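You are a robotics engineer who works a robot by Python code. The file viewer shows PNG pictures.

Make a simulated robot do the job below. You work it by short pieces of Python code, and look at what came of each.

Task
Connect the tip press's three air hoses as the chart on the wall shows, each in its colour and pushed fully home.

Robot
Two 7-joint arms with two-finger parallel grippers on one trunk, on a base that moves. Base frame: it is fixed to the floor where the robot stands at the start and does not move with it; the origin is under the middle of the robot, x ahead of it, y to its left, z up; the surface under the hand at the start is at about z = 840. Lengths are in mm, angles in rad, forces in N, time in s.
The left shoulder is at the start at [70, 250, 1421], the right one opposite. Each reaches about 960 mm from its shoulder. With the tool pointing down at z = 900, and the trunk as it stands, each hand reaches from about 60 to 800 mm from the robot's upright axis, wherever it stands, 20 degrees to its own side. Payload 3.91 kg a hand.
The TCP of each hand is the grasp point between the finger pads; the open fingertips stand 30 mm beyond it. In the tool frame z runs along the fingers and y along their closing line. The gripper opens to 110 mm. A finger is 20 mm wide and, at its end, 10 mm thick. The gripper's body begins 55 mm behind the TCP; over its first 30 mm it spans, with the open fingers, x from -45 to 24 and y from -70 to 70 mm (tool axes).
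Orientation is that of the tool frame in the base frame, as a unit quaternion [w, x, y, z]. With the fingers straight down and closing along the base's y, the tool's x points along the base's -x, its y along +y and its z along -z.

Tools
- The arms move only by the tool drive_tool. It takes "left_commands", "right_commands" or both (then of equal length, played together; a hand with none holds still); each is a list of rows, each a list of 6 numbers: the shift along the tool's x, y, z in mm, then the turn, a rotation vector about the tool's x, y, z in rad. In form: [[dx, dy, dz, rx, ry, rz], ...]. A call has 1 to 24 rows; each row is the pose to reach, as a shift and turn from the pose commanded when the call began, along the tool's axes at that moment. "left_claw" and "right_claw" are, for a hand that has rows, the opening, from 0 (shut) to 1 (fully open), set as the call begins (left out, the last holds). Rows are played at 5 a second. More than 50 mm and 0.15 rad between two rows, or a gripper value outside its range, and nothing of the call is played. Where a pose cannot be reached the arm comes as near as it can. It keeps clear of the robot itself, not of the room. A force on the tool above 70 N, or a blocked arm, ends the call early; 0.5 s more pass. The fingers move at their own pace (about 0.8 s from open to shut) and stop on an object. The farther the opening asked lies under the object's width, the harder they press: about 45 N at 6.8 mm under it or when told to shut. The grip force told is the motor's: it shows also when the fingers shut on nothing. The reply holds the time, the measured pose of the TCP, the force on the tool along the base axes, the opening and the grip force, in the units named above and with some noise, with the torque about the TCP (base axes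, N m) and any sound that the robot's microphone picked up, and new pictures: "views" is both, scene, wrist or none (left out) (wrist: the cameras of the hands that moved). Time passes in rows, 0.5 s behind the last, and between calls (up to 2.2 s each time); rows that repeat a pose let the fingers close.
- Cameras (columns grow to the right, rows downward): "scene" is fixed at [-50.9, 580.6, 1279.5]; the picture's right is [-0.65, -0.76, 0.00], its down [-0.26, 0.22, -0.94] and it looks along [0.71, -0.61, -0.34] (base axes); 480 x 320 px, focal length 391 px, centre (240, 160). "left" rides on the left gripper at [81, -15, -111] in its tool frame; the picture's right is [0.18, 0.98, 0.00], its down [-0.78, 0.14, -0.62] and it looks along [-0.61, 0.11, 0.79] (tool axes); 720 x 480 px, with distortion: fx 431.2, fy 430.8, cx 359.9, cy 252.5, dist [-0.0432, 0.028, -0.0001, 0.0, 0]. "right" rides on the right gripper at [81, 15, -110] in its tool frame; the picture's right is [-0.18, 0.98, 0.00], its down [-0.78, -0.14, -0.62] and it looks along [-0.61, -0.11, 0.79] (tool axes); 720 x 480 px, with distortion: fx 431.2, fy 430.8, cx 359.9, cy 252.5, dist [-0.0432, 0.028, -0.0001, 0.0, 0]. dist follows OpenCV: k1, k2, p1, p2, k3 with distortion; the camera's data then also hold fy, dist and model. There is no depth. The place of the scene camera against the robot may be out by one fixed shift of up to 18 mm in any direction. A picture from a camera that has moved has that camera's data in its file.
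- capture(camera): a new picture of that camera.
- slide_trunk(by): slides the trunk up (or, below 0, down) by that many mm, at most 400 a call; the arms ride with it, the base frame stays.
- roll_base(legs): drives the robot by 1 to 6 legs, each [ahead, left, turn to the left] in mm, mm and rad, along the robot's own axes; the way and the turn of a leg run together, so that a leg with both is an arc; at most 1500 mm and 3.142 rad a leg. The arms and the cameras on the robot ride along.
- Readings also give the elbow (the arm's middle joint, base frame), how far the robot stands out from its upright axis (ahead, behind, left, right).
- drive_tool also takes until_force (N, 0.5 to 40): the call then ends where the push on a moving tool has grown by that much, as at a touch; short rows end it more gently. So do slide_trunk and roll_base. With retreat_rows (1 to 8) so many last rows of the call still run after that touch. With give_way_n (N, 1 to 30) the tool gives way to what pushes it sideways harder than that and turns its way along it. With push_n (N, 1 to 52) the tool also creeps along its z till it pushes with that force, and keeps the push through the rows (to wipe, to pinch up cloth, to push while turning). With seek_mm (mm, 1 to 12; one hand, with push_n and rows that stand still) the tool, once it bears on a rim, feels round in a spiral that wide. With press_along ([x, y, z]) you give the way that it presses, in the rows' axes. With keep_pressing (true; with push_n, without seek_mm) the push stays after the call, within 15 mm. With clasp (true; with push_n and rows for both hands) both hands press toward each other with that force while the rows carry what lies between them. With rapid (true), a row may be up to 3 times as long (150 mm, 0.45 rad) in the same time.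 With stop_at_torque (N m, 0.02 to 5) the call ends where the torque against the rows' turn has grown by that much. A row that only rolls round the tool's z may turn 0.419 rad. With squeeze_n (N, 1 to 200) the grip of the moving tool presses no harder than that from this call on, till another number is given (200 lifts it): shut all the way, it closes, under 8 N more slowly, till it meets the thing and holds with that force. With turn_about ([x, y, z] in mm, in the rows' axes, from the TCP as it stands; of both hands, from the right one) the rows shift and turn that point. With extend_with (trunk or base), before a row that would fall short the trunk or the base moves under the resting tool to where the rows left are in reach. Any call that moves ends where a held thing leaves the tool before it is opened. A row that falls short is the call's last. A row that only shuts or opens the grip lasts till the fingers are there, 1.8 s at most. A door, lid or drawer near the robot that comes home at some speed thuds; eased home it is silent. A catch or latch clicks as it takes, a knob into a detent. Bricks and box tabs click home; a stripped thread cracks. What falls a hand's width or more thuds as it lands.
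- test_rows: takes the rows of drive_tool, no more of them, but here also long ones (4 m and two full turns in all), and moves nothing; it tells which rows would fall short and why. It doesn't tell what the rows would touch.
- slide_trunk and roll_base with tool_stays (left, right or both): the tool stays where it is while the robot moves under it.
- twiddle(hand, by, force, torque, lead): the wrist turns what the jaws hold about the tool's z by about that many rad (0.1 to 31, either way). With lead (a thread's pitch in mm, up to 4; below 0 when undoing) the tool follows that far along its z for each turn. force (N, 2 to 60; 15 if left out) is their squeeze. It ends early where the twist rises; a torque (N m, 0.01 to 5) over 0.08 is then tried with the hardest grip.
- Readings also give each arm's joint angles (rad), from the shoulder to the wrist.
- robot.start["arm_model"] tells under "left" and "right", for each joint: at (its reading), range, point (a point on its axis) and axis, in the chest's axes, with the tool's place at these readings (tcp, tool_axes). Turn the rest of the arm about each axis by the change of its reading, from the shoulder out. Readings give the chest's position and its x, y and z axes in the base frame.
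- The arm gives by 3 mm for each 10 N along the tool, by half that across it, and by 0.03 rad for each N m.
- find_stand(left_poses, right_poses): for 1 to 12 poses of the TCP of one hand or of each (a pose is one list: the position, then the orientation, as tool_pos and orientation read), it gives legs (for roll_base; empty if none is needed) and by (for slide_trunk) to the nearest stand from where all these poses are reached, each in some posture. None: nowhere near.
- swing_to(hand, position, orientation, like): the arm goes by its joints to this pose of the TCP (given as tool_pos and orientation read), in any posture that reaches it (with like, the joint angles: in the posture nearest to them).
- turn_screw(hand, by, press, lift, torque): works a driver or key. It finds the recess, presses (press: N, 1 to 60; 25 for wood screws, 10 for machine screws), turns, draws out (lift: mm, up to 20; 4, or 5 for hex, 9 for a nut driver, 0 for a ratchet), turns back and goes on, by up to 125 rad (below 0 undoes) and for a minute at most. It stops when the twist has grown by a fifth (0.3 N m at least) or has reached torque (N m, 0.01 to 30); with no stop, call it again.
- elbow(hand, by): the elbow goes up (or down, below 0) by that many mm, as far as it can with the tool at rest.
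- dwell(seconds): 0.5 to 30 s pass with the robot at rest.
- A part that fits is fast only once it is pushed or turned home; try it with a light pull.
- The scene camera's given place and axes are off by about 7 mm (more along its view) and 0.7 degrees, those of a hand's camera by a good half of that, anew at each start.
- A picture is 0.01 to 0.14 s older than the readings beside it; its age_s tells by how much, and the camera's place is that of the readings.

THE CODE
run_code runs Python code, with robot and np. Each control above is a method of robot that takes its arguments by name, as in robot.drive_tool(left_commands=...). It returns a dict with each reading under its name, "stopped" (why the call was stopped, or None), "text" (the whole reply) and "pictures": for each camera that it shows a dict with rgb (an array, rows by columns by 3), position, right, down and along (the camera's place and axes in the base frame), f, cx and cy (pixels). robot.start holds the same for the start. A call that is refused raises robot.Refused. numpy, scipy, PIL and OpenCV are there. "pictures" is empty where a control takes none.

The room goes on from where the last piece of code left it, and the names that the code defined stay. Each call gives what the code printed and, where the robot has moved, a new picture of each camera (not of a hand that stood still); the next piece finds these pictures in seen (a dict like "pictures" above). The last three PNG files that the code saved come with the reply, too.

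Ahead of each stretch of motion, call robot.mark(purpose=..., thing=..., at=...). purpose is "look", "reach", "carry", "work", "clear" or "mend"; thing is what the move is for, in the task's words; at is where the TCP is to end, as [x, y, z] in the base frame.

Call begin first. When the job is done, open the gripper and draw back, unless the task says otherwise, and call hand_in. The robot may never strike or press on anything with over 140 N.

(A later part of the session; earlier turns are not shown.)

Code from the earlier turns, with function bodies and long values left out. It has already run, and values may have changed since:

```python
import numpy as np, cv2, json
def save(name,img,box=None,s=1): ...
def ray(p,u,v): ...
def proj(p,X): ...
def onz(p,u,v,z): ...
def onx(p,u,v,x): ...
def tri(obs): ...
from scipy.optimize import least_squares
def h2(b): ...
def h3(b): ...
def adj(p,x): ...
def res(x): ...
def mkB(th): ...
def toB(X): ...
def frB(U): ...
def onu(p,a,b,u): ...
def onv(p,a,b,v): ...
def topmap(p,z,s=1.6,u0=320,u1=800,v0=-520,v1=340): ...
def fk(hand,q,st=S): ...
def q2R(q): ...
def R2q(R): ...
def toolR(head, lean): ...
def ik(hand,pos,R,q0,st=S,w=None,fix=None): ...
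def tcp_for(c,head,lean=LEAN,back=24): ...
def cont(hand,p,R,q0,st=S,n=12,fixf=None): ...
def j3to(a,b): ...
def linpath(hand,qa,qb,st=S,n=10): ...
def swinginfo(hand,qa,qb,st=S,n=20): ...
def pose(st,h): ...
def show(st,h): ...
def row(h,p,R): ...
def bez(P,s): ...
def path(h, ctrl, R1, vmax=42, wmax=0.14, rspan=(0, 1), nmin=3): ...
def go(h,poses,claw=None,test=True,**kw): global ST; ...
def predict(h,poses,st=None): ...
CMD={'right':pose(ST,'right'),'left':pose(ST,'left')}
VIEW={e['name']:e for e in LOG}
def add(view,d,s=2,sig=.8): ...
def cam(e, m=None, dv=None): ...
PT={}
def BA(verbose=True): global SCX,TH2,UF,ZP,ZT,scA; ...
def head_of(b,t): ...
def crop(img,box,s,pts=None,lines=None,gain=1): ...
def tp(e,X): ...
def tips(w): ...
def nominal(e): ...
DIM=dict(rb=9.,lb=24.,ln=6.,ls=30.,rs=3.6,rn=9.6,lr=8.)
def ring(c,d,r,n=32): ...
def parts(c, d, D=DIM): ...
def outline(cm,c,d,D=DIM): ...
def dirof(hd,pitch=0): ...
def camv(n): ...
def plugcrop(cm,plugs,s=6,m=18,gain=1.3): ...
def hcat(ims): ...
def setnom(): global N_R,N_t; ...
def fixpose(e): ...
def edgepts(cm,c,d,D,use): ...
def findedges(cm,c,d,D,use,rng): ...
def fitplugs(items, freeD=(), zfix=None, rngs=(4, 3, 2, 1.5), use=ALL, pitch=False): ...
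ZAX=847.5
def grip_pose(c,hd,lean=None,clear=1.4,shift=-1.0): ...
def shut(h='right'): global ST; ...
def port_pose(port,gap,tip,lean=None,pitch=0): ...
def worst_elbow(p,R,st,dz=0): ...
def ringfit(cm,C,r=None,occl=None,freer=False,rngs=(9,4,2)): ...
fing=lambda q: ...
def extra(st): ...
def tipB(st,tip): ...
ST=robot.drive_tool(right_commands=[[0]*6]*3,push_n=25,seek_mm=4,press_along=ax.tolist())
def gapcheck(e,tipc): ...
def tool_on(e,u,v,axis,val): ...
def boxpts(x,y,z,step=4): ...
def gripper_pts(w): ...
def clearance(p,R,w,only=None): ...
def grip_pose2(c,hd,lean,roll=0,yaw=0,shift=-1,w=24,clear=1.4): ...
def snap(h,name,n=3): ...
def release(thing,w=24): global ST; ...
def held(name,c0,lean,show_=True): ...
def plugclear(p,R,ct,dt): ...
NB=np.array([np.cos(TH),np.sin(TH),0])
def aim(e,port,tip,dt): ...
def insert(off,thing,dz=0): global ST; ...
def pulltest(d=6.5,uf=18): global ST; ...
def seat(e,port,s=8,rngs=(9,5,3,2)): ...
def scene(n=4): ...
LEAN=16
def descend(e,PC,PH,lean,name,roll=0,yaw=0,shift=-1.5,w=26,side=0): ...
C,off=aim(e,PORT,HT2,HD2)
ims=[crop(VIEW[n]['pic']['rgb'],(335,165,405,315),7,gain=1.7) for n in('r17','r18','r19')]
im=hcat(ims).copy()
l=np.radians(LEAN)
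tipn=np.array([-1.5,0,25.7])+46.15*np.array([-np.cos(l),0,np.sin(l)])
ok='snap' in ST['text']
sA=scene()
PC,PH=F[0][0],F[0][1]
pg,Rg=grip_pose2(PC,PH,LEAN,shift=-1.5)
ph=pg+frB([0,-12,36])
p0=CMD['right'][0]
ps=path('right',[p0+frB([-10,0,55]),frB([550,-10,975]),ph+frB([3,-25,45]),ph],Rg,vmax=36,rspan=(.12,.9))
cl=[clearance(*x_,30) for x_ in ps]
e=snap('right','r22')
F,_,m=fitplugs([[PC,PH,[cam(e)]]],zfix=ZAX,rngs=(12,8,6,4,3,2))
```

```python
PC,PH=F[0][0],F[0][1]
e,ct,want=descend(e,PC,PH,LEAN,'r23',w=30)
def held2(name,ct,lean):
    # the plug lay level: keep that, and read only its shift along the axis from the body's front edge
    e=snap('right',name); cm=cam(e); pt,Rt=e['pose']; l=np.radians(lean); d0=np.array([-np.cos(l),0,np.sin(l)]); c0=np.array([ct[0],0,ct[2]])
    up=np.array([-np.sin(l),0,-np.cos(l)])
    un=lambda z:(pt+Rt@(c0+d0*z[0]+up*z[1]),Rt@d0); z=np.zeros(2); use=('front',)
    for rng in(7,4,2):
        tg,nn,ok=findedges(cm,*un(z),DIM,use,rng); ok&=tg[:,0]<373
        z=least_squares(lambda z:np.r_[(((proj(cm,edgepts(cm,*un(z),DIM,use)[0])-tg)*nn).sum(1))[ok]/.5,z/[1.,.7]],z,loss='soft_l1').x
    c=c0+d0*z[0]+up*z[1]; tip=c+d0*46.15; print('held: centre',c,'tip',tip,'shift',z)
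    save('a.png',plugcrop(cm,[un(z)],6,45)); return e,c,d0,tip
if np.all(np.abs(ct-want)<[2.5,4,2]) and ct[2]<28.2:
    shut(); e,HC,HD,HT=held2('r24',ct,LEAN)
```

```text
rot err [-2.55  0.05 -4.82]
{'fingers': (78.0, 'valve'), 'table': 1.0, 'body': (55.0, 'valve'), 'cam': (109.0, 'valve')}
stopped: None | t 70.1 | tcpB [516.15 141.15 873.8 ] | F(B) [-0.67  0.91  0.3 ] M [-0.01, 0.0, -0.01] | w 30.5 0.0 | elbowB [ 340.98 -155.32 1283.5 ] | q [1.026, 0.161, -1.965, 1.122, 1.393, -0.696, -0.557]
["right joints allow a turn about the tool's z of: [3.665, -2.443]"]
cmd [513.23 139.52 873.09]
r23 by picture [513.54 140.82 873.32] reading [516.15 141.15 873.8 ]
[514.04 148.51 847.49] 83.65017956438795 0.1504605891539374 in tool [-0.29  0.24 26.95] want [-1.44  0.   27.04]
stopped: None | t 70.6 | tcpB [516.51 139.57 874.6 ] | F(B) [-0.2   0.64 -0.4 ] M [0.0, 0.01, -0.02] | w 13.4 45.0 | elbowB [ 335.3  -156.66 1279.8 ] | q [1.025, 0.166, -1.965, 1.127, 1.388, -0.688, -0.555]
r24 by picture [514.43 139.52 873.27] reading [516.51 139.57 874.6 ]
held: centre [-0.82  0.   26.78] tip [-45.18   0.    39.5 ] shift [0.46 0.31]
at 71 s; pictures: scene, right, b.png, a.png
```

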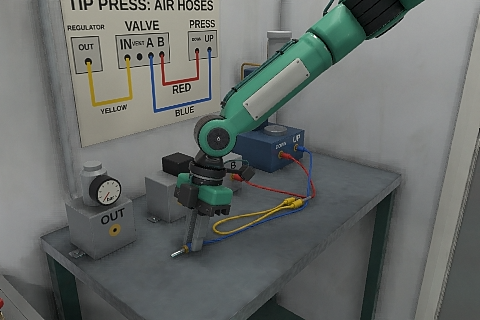

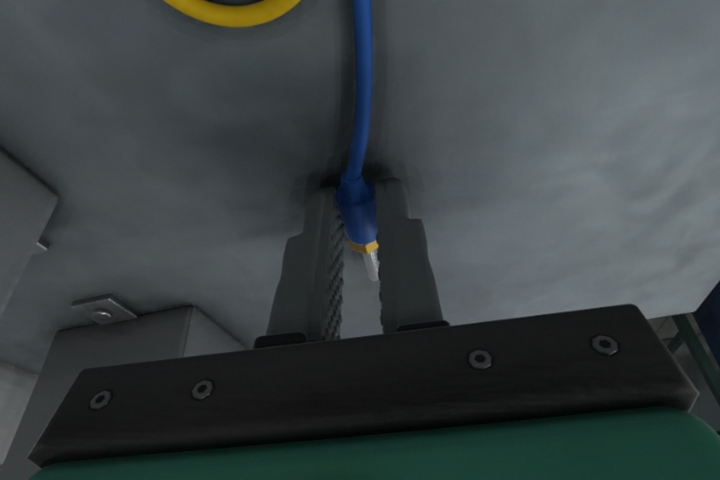

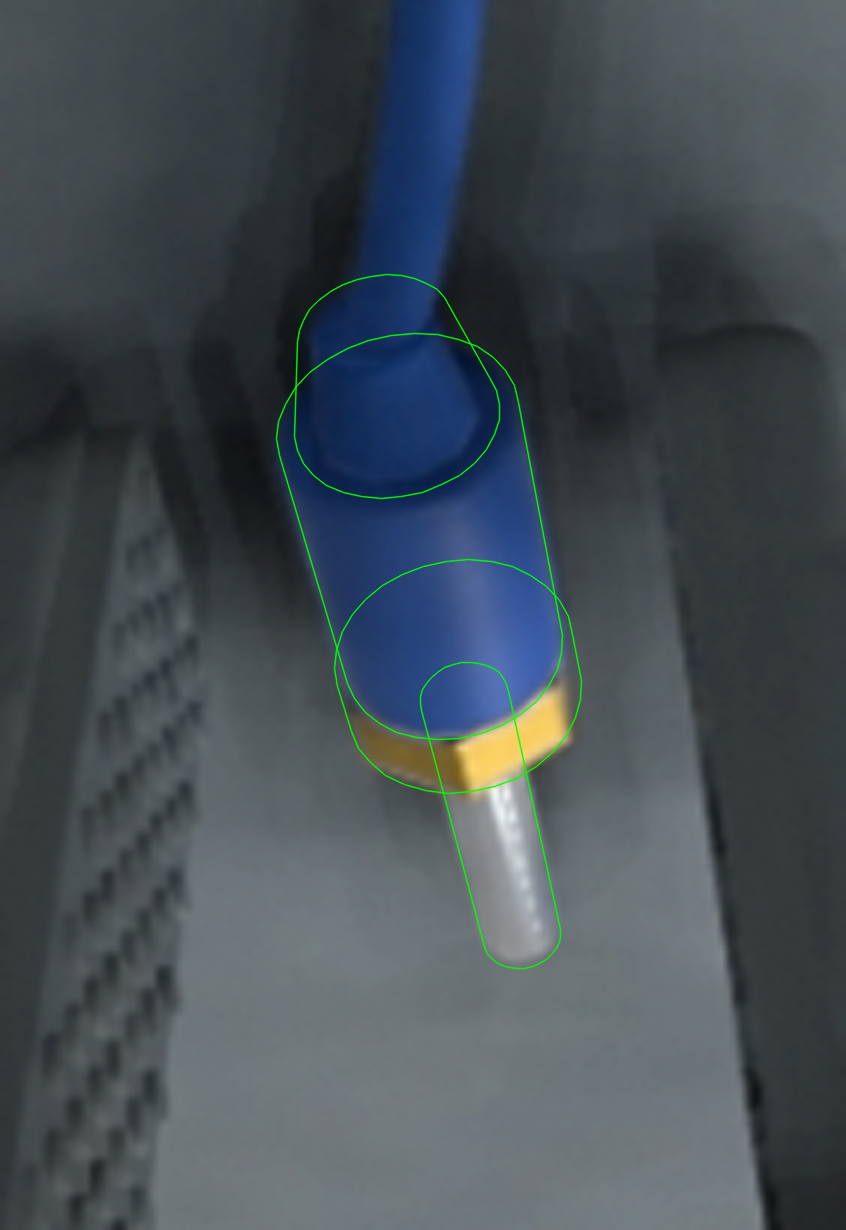

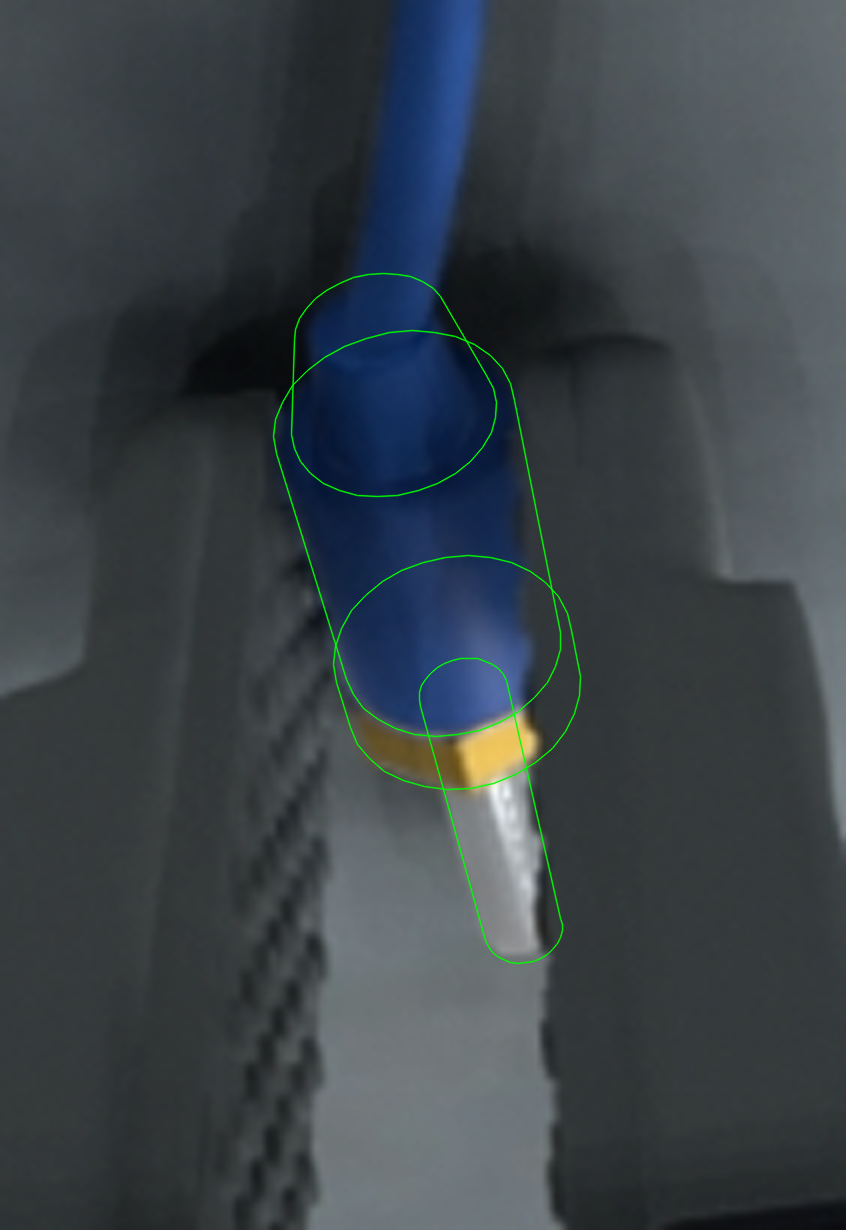

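```python
CMD['right']=(e['pose'][0],CMD['right'][1]); p0=CMD['right'][0]
PORT=frB([621.6,-34.0,885.0])
p,R=port_pose(PORT,17,HT,lean=LEAN); print(toB(p))
ps=path('right',[p0+frB([-4,-20,60]),frB([515,45,950]),frB([525,-35,925]),p],R,vmax=28,rspan=(.03,.7))
cl=[clearance(*x_,13.4) for x_ in ps]; print([min(c_[k][0] for k in('fingers','body','cam')) for c_ in cl],[plugclear(*x_,HC,HD) for x_ in ps])
assert min(plugclear(*x_,HC,HD) for x_ in ps)>10
robot.mark(purpose='carry',thing='blue hose, second plug, to valve A',at=p.tolist())
go('right',ps)
e,HC2,HD2,HT2=held2('r25',HC,LEAN)
C,off=aim(e,PORT,HT2,HD2)
for k in('VENT','IN'):
    if proj(cam(e),PT[k])[0]<690: C_,r,n,_=ringfit(cam(e),PT[k],freer=True,rngs=(6,3,2)); print(k,toB(C_),r,n)
```

```text
[550.28 -33.88 910.51]
[54.8, 57.9, 61.4, 65.7, 69.6, 69.5, 72.9, 76.7, 81.0, 81.1, 81.0, 80.4, 73.6, 62.9, 53.8] [101.1, 96.2, 92.2, 90.7, 82.1, 71.3, 64.0, 58.9, 54.4, 50.5, 47.1, 44.1, 37.3, 26.7, 17.5]
stopped: None | t 74.2 | tcpB [552.92 -31.93 909.2 ] | F(B) [-0.48 -1.75  0.5 ] M [-0.03, 0.03, -0.01] | w 13.4 45.0 | elbowB [ 286.99 -269.34 1288.9 ] | q [0.986, 0.475, -1.768, 1.354, 0.81, -0.88, 1.075]
["right joints allow a turn about the tool's z of: [2.967, -4.538]"]
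r25 by picture [553.97 -31.56 907.73] reading [552.92 -31.93 909.2 ]
held: centre [-0.8   0.   26.81] tip [-45.16   0.    39.53] shift [-0.01 -0.04]
port [621.6  -34.35 884.23] n 32 port - tip [13.3  -2.78  1.99] plug yaw,pitch [-0.02  0.07]
VENT [621.55  21.12 884.27] 11.876959789340802 72
IN [621.58  77.73 884.24] 11.83847602104151 72
at 74 s; pictures: scene, right, a.png, b.png
```

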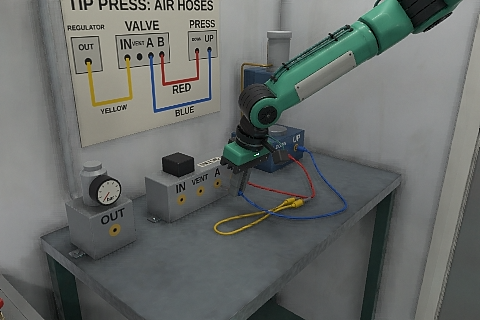

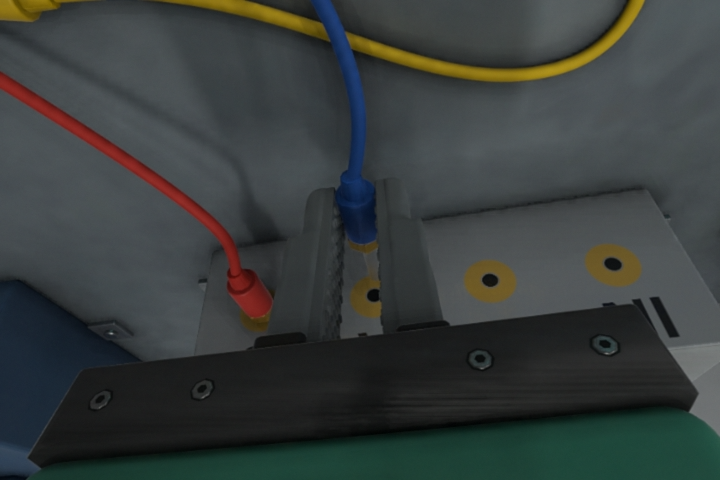

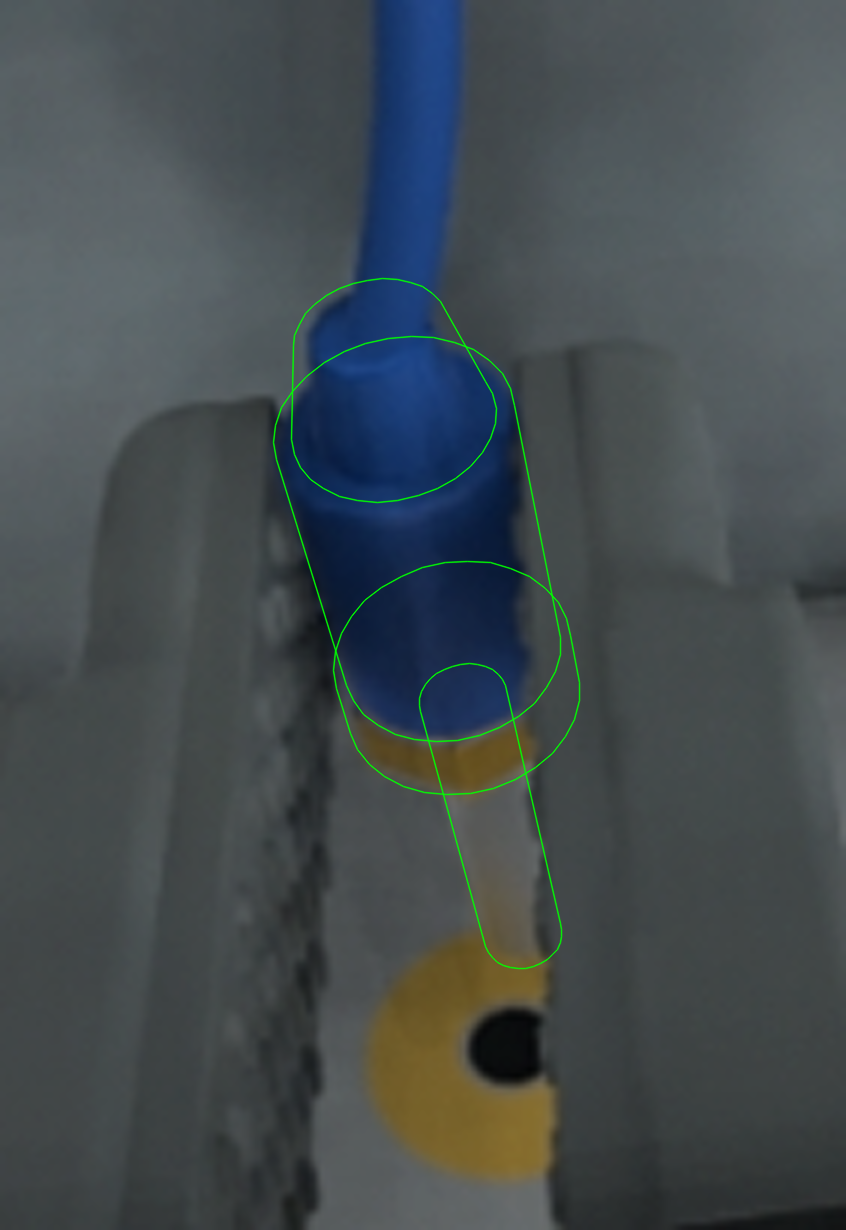

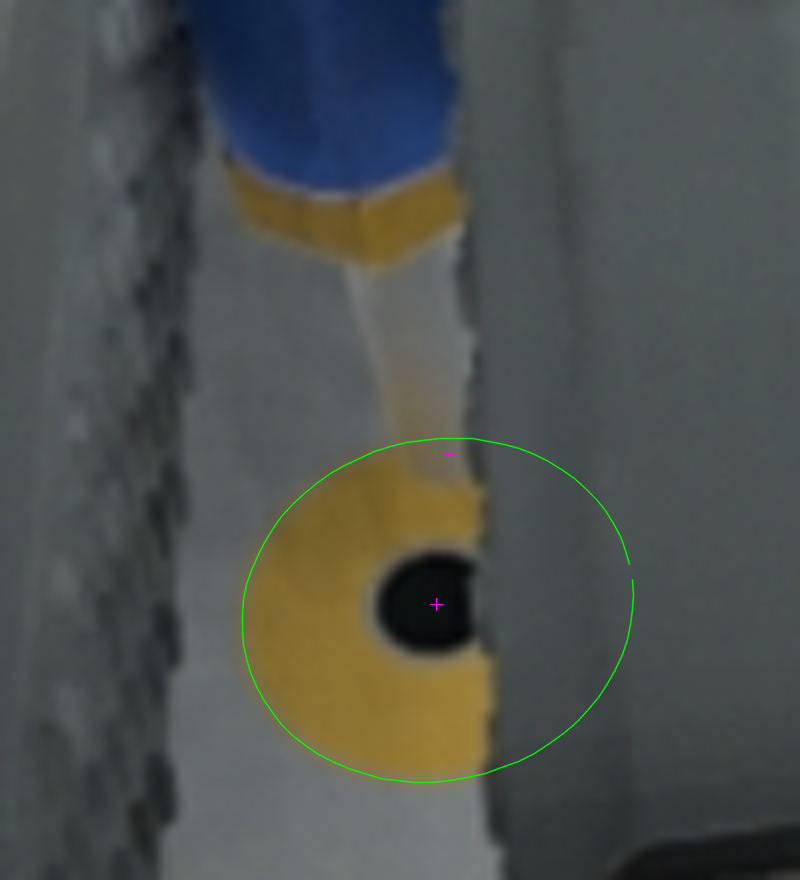

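```python
insert(off,'blue hose, second plug, into valve A',dz=.6)
e=snap('right','r26')
ok='snap' in ST['text']
if ok:
    robot.mark(purpose='work',thing='blue hose at valve A, light pull check',at=(CMD['right'][0]-NB*6).tolist())
    pulltest(6); e=snap('right','r27')
save('a.png',hcat([crop(VIEW[n]['pic']['rgb'],(320,160,410,300),6,gain=1.5) for n in(('r26','r27') if ok else('r26',))]+[seat(e,frB([621.4,-90.5,884.5]),5)]))
sA=scene(8); save('b.png',topmap(sA,846)); save('c.png',sA['rgb'],(200,160,360,245),9)
```

```text
stopped: None | t 74.8 | tcpB [561.33 -35.07 912.4 ] | F(B) [-0.45  0.37 -0.4 ] M [-0.02, 0.01, -0.04] | w 13.4 45.2 | elbowB [ 290.85 -264.68 1290.5 ] | q [0.993, 0.469, -1.763, 1.333, 0.833, -0.876, 1.047]
["right joints allow a turn about the tool's z of: [2.967, -4.538]"]
stopped: stopped in row 2 (right hand): it sank and bears again, or is held from two sides; the commanded pose is now the measured one | t 80.0 | tcpB [588.11 -34.1  913.4 ] | F(B) [-8.75  0.36 -0.2 ] M [0.0, 0.01, -0.06] | w 13.4 45.1 | elbowB [ 307.16 -249.12 1295.4 ] | q [1.005, 0.412, -1.731, 1.204, 0.974, -0.888, 0.901]
['the right tool went since the first touch: [9.5, 1.8, 1.1]', 'stopped in row 2 (right hand): it sank and bears again, or is held from two sides; the commanded pose is now the measured one']
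went [35.19 -2.17  4.2 ] expected [43.3  -2.78  1.99]
r26 by picture [587.56 -32.64 911.36] reading [588.11 -34.1  913.4 ]
ring [621.4  -89.32 884.32] 24 gap of nut to ring, mm [0.92]
at 80 s; pictures: scene, right, a.png, b.png, c.png
```

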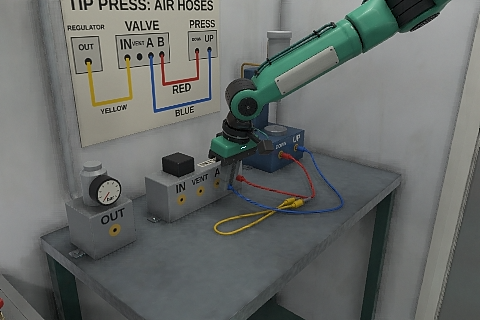

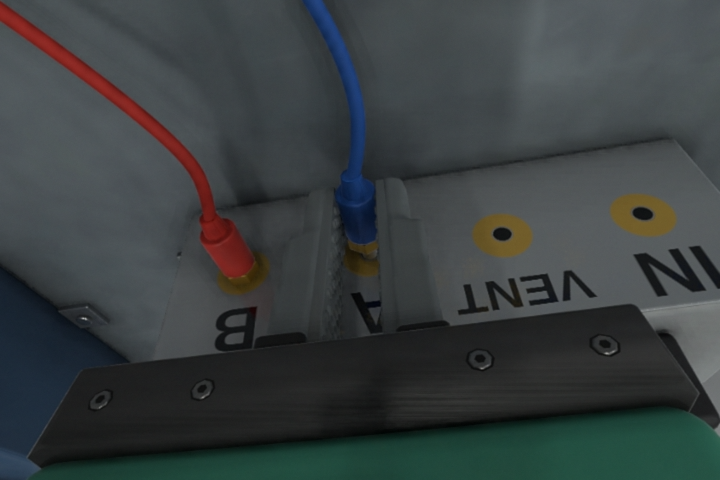

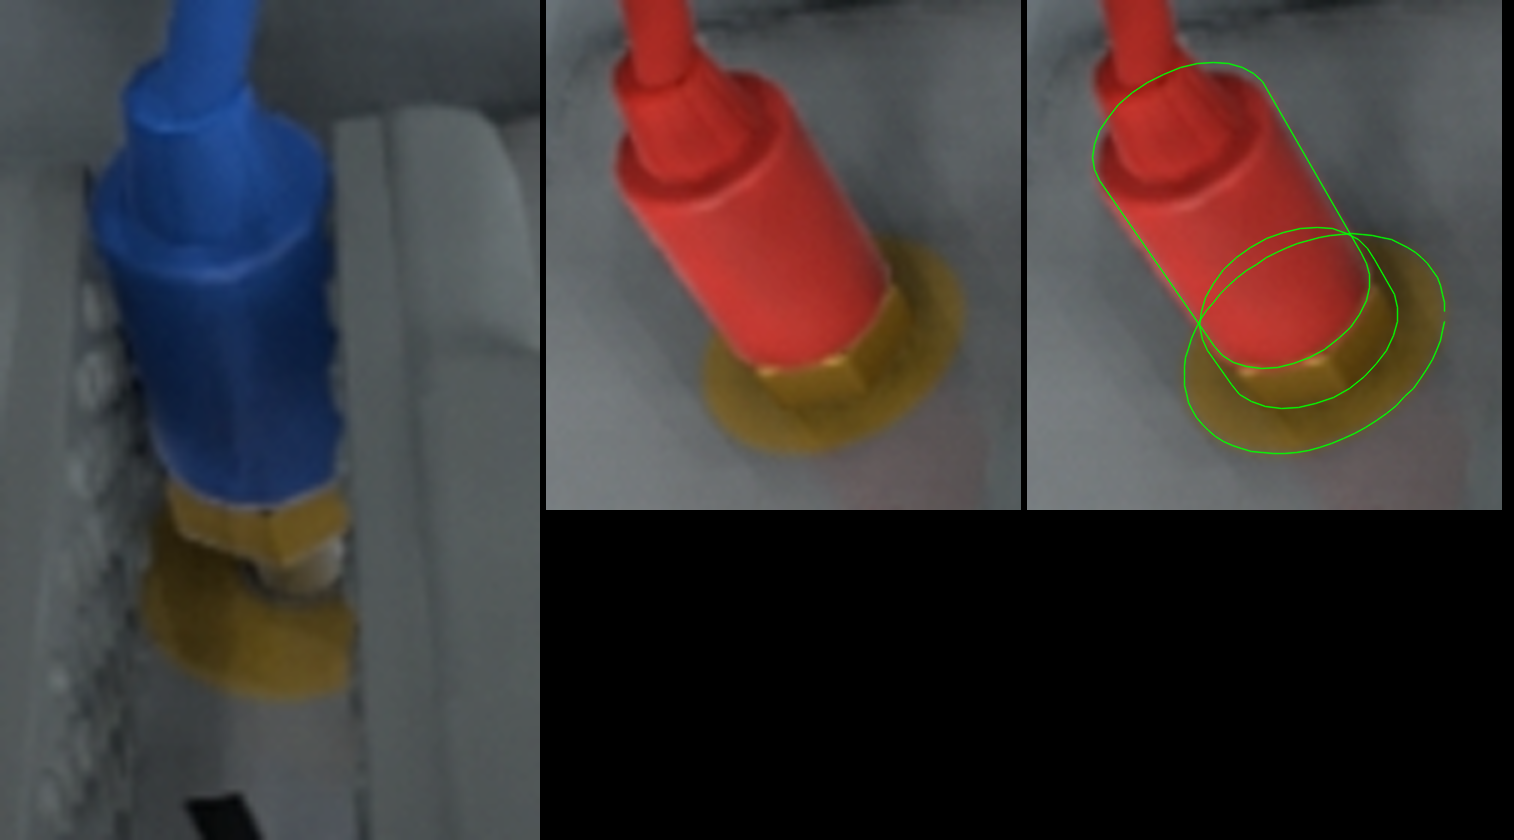

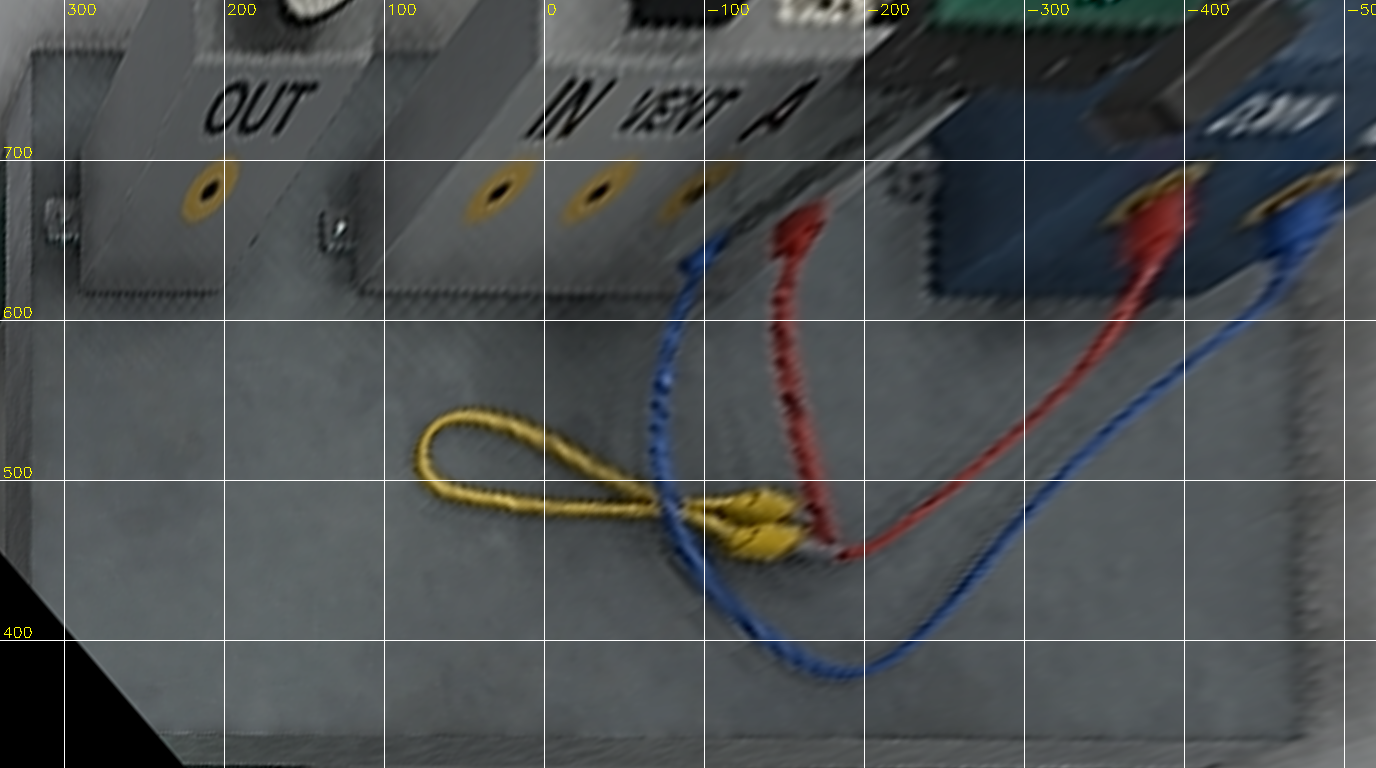

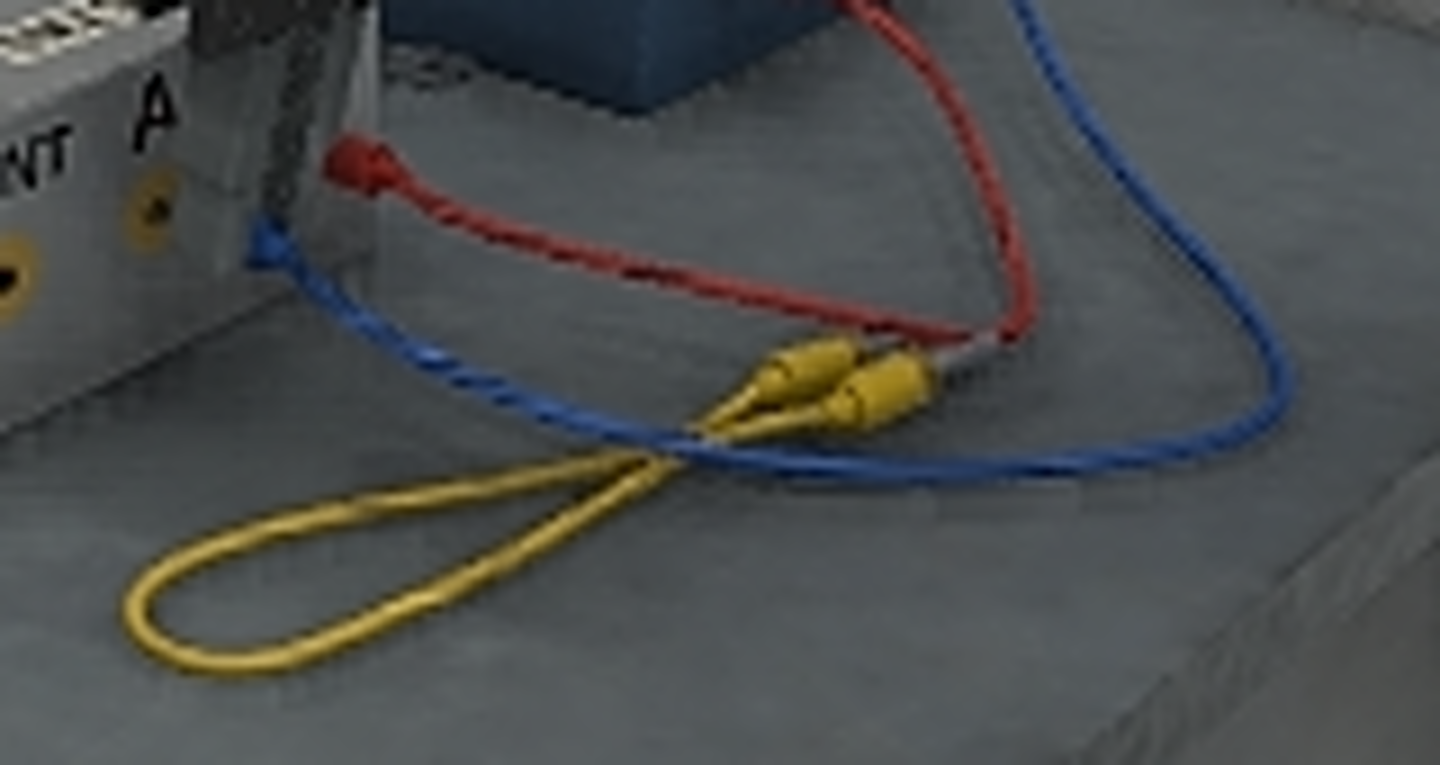

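```python
b=pose(ST,'right')[0]
robot.mark(purpose='work',thing='blue hose, second plug, home into valve A',at=(b+NB*10).tolist())
ax=CMD['right'][1].T@NB
ST=robot.drive_tool(right_commands=[[0]*6]*7,push_n=32,press_along=ax.tolist())
show(ST,'right'); print(extra(ST)); print('went',toB(pose(ST,'right')[0]-b)); CMD['right']=pose(ST,'right')
e=snap('right','r27')
save('a.png',hcat([crop(VIEW[n]['pic']['rgb'],(320,160,410,300),7,gain=1.5) for n in('r26','r27')]))
```

```text
stopped: None | t 81.7 | tcpB [598.06 -34.54 911.7 ] | F(B) [-25.58   0.16   3.1 ] M [-0.07, 0.36, 0.0] | w 13.4 44.6 | elbowB [ 307.74 -236.36 1290.1 ] | q [1.007, 0.375, -1.716, 1.127, 1.03, -0.894, 0.831]
['heard: snap']
went [ 9.95 -0.44 -1.7 ]
r27 by picture [598.45 -33.99 911.21] reading [598.06 -34.54 911.7 ]
at 82 s; pictures: scene, right, a.png
```

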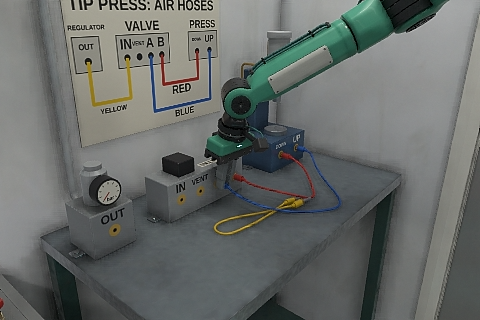

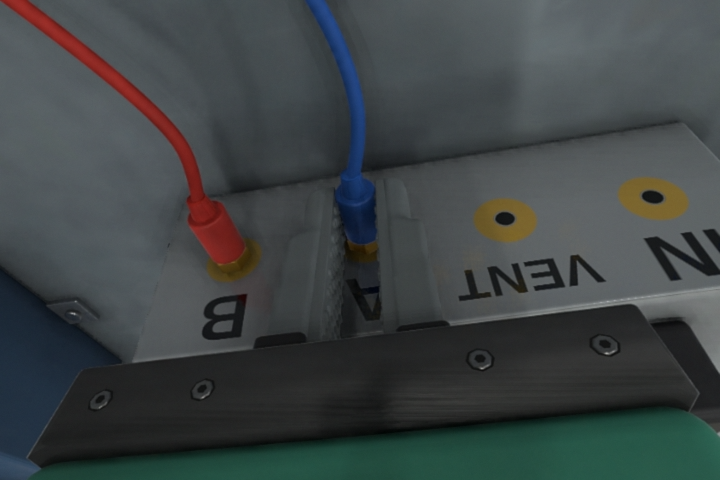

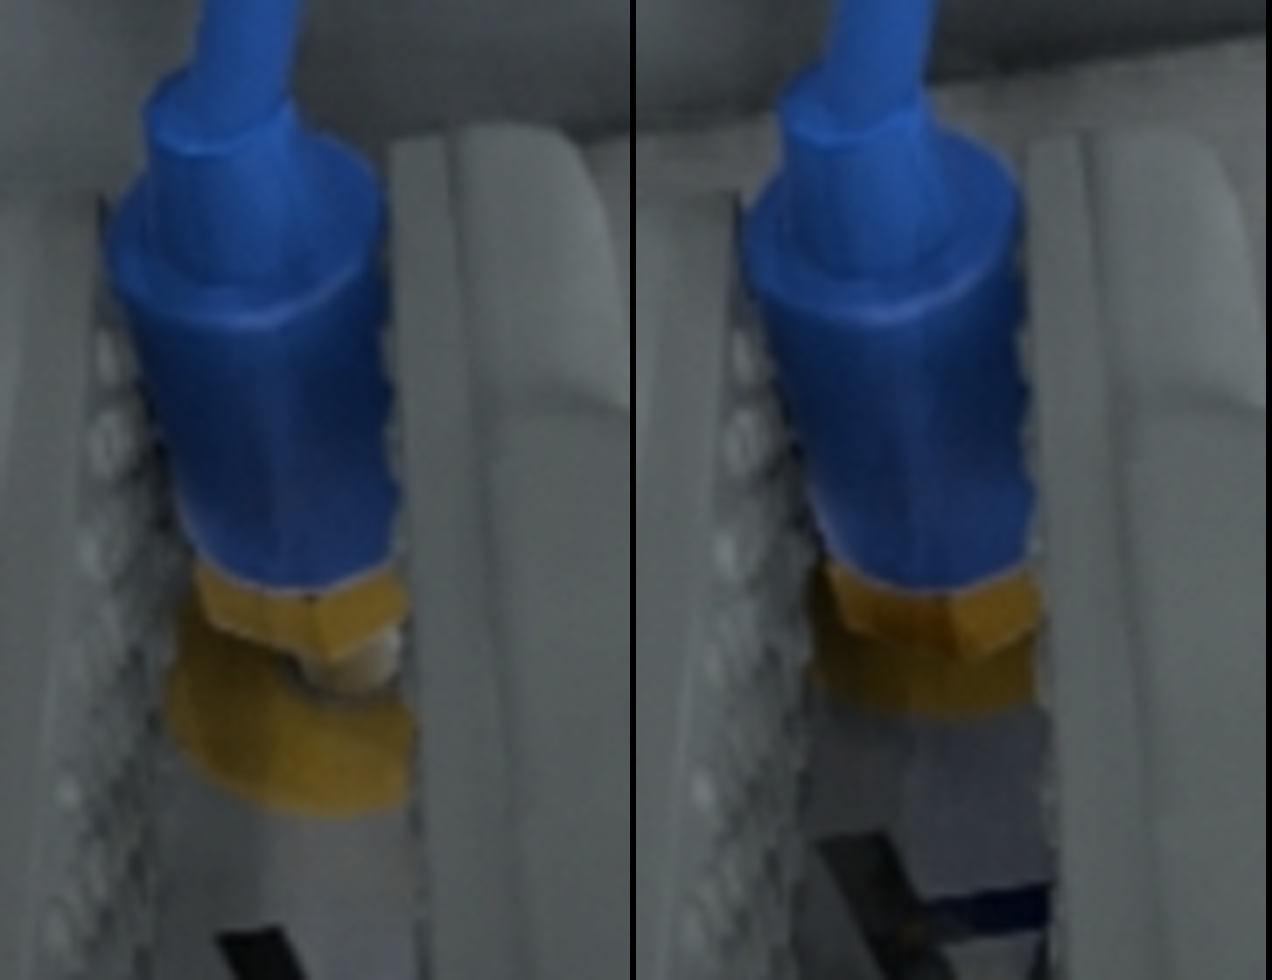

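```python
robot.mark(purpose='work',thing='blue hose at valve A, light pull check',at=(CMD['right'][0]-NB*6).tolist())
pulltest(6,38); e=snap('right','r28')
save('a.png',hcat([crop(VIEW[n]['pic']['rgb'],(320,160,410,300),7,gain=1.5) for n in('r27','r28')]))
save('b.png',topmap(cam(VIEW['r25']),847,s=4,u0=440,u1=640,v0=-190,v1=110))
```

```text
stopped: None | t 82.8 | tcpB [597.86 -34.51 911.5 ] | F(B) [-14.31  -0.9    0.6 ] M [-0.06, 0.31, 0.01] | w 13.4 45.5 | elbowB [ 311.8 -237.6 1291.5] | q [1.005, 0.384, -1.716, 1.145, 1.012, -0.892, 0.848]
[] moved [-0.2   0.03 -0.2 ]
r28 by picture [599.07 -34.03 911.4 ] reading [597.86 -34.51 911.5 ]
at 83 s; pictures: scene, a.png, b.png
```

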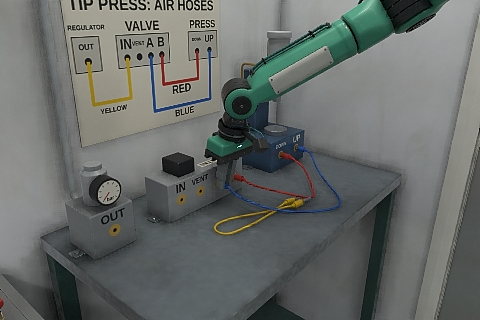

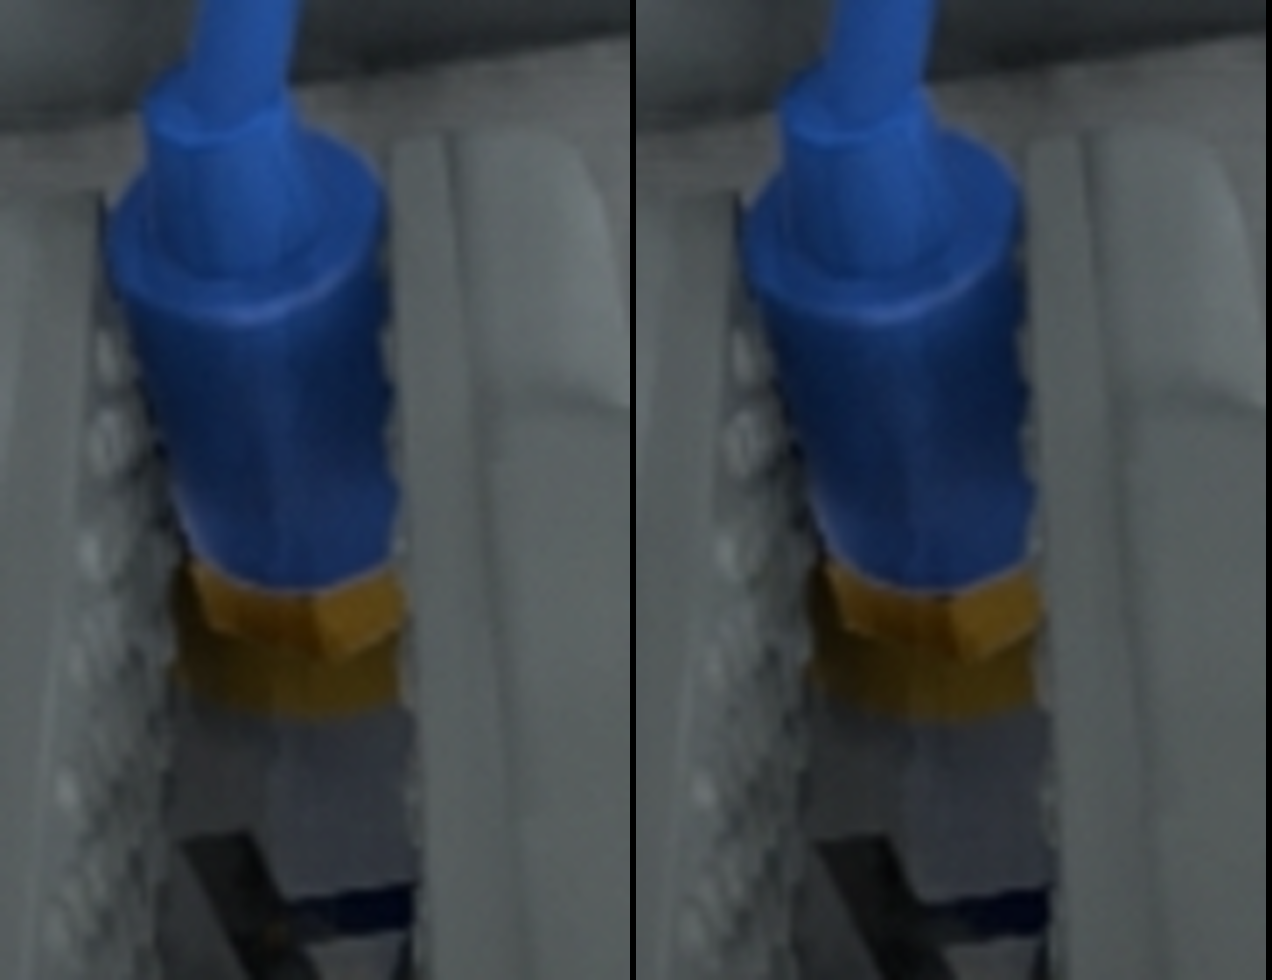

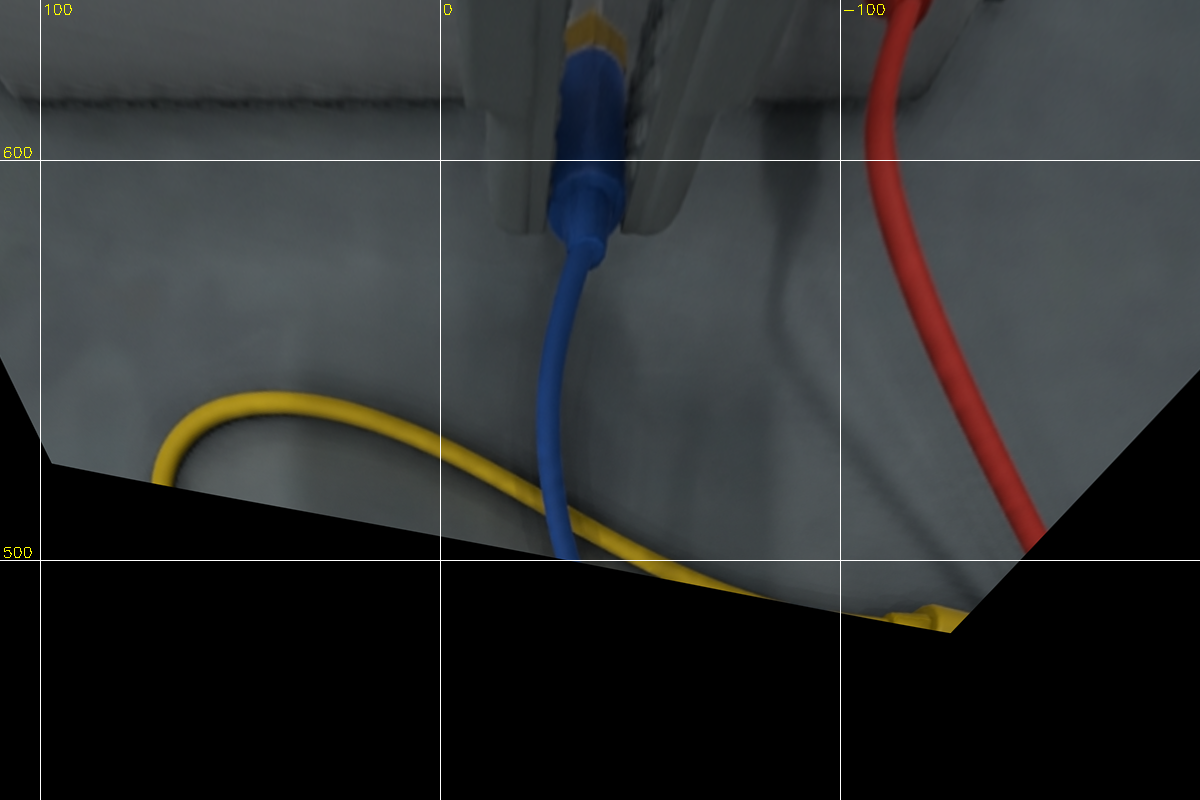

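```python
pulltest(10.5,25); e=snap('right','r29')
save('a.png',hcat([crop(VIEW[n]['pic']['rgb'],(320,160,410,300),7,gain=1.5) for n in('r27','r29')]))
CMD['right']=(pose(ST,'right')[0]-NB*3.5,CMD['right'][1])
sA=scene(8)
FY,_,m=fitplugs([[frB([463,-133,ZAX]),8.9-100,[sA]],[frB([484,-130,ZAX]),8.9-105,[sA]]],zfix=ZAX,rngs=(2,1.5),use=('body','front','rear'))
print([(toB(f[0]),f[1]-8.9) for f in FY]); save('b.png',hcat([plugcrop(sA,[(f[0],dirof(f[1])) for f in FY],14,10),crop(sA['rgb'],(272,185,322,220),14,gain=1.4)]))
for hd_ in(-100,-105):
    pg,Rg=grip_pose2(frB([463,-133,ZAX]),8.9+hd_,16)
    print(robot.test_rows(right_commands=[row('right',CMD['right'][0]+[0,0,60],CMD['right'][1]),row('right',pg+[0,0,50],Rg),row('right',pg,Rg)])['text'], worst_elbow(pg,Rg,ST),clearance(pg,Rg,26))
```

```text
stopped: None | t 84.0 | tcpB [597.71 -34.79 911.  ] | F(B) [11.91 -0.24 -4.2 ] M [0.03, -0.17, -0.01] | w 13.4 45.0 | elbowB [ 305.44 -244.6  1291.2 ] | q [1.0, 0.401, -1.716, 1.182, 0.969, -0.883, 0.888]
[] moved [-0.15 -0.28 -0.5 ]
r29 by picture [599.14 -33.87 910.57] reading [597.71 -34.79 911.  ]
[(array([ 461.15, -134.1 ,  847.5 ]), np.float64(-104.93697255255438)), (array([ 479.57, -130.  ,  847.5 ]), np.float64(-100.00976416055829))]
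every row is in reach (-286, 632) {'fingers': (122.4, 'valve'), 'table': 1.5, 'body': (92.8, 'valve'), 'cam': (95.4, 'valve')}
every row is in reach (-284, 636) {'fingers': (120.0, 'valve'), 'table': 1.5, 'body': (88.0, 'valve'), 'cam': (84.3, 'valve')}
at 84 s; pictures: scene, a.png, b.png
```

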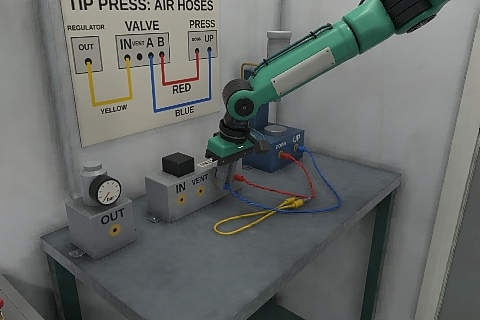

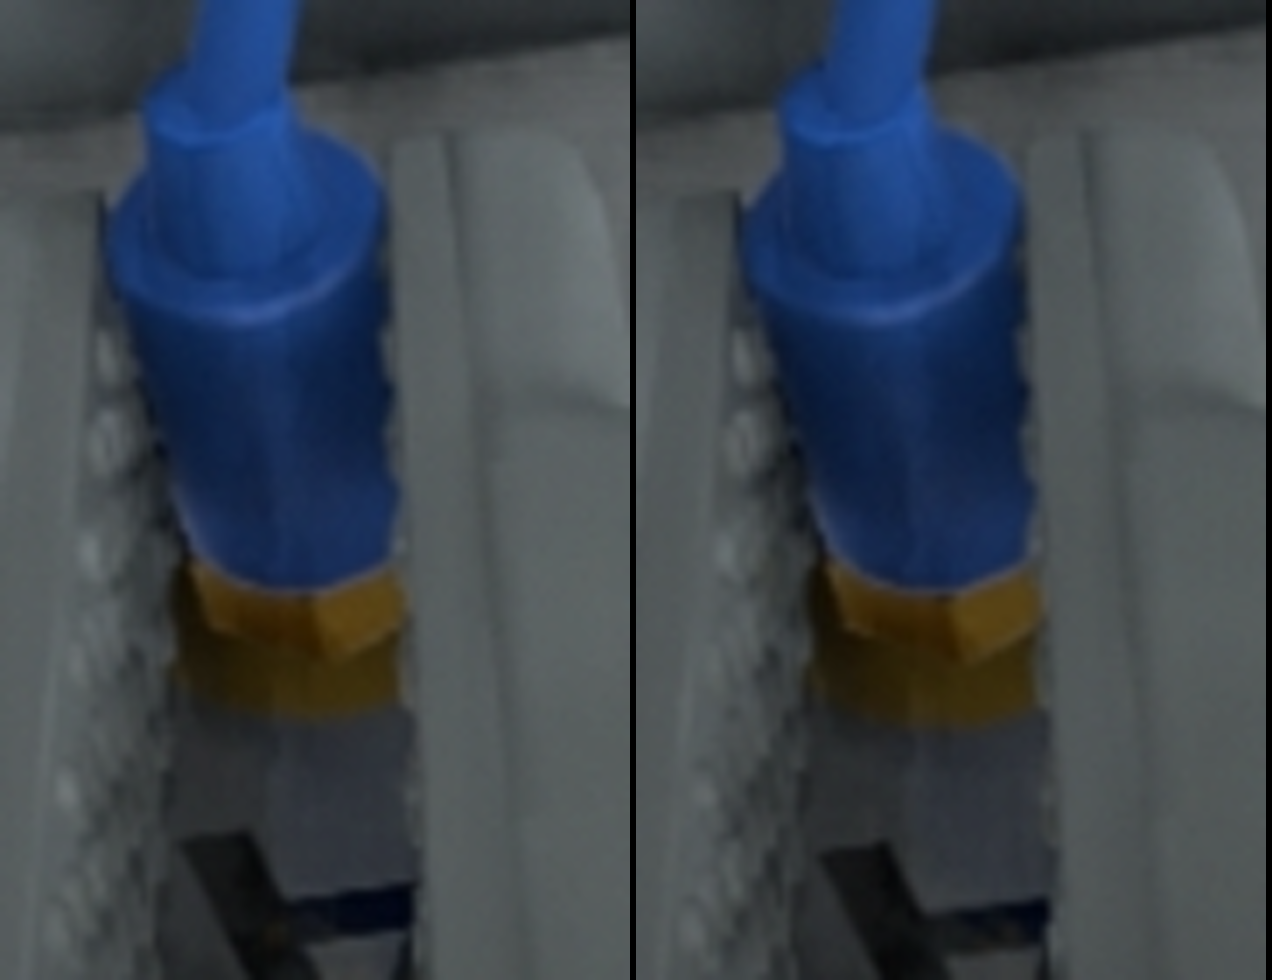

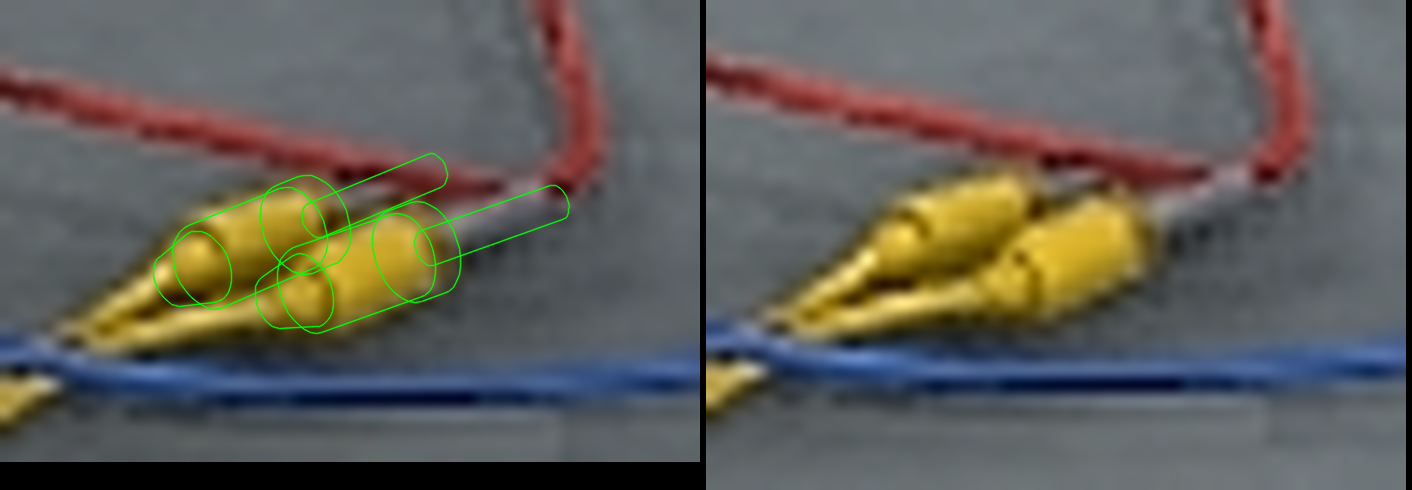

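```python
pg,Rg=grip_pose2(frB([469,-131,ZAX]),8.9-104,16)
ph=pg+frB([3,14,42]); p0=CMD['right'][0]
ps=path('right',[p0+frB([-14,0,60]),frB([520,-70,975]),ph+frB([8,8,45]),ph],Rg,vmax=32,rspan=(.14,.92))
cl=[clearance(*x_,24) for x_ in ps]; print([min(c_[k][0] for k in('fingers','body','cam')) for c_ in cl],len(ps))
print(predict('right',ps)[-1])
assert min(min(c_[k][0] for k in('fingers','body','cam')) for c_ in cl)>8
release('blue hose at valve A',24)
robot.mark(purpose='reach',thing='yellow hose, first plug',at=pg.tolist())
go('right',ps); print('cmd',toB(ph))
e=snap('right','r30'); sA=scene(8)
save('a.png',crop(e['pic']['rgb'],(250,0,500,280),4,gain=1.4)); save('b.png',topmap(cam(e),847.5,s=6,u0=400,u1=560,v0=-220,v1=-30))
```

```text
[16.1, 23.5, 27.8, 33.4, 40.1, 47.8, 56.1, 64.8, 73.8, 83.1, 92.5, 101.6, 99.8, 96.2, 92.7, 89.2] 16
[   0.78    0.55   -1.45    1.41    0.79   -1.43    2.64    0.    236.21 -286.66 1247.25]
stopped: None | t 85.4 | tcpB [598.83 -34.16 911.5 ] | F(B) [-0.36  0.26  0.  ] M [0.0, 0.02, -0.02] | w 24.3 0.0 | elbowB [ 307.87 -239.41 1291.2 ] | q [1.0, 0.393, -1.712, 1.162, 0.981, -0.885, 0.871]
stopped: None | t 89.1 | tcpB [ 470.97 -107.96  913.9 ] | F(B) [0.11 0.69 0.  ] M [-0.03, -0.03, -0.01] | w 24.3 0.1 | elbowB [ 225.  -290.3 1243.6] | q [0.757, 0.56, -1.417, 1.433, 0.752, -1.431, 2.646]
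["right joints allow a turn about the tool's z of: [1.222, -5.934]"]
cmd [ 474.02 -108.91  915.09]
r30 by picture [ 471.58 -111.23  913.47] reading [ 470.97 -107.96  913.9 ]
at 89 s; pictures: scene, right, a.png, b.png
```

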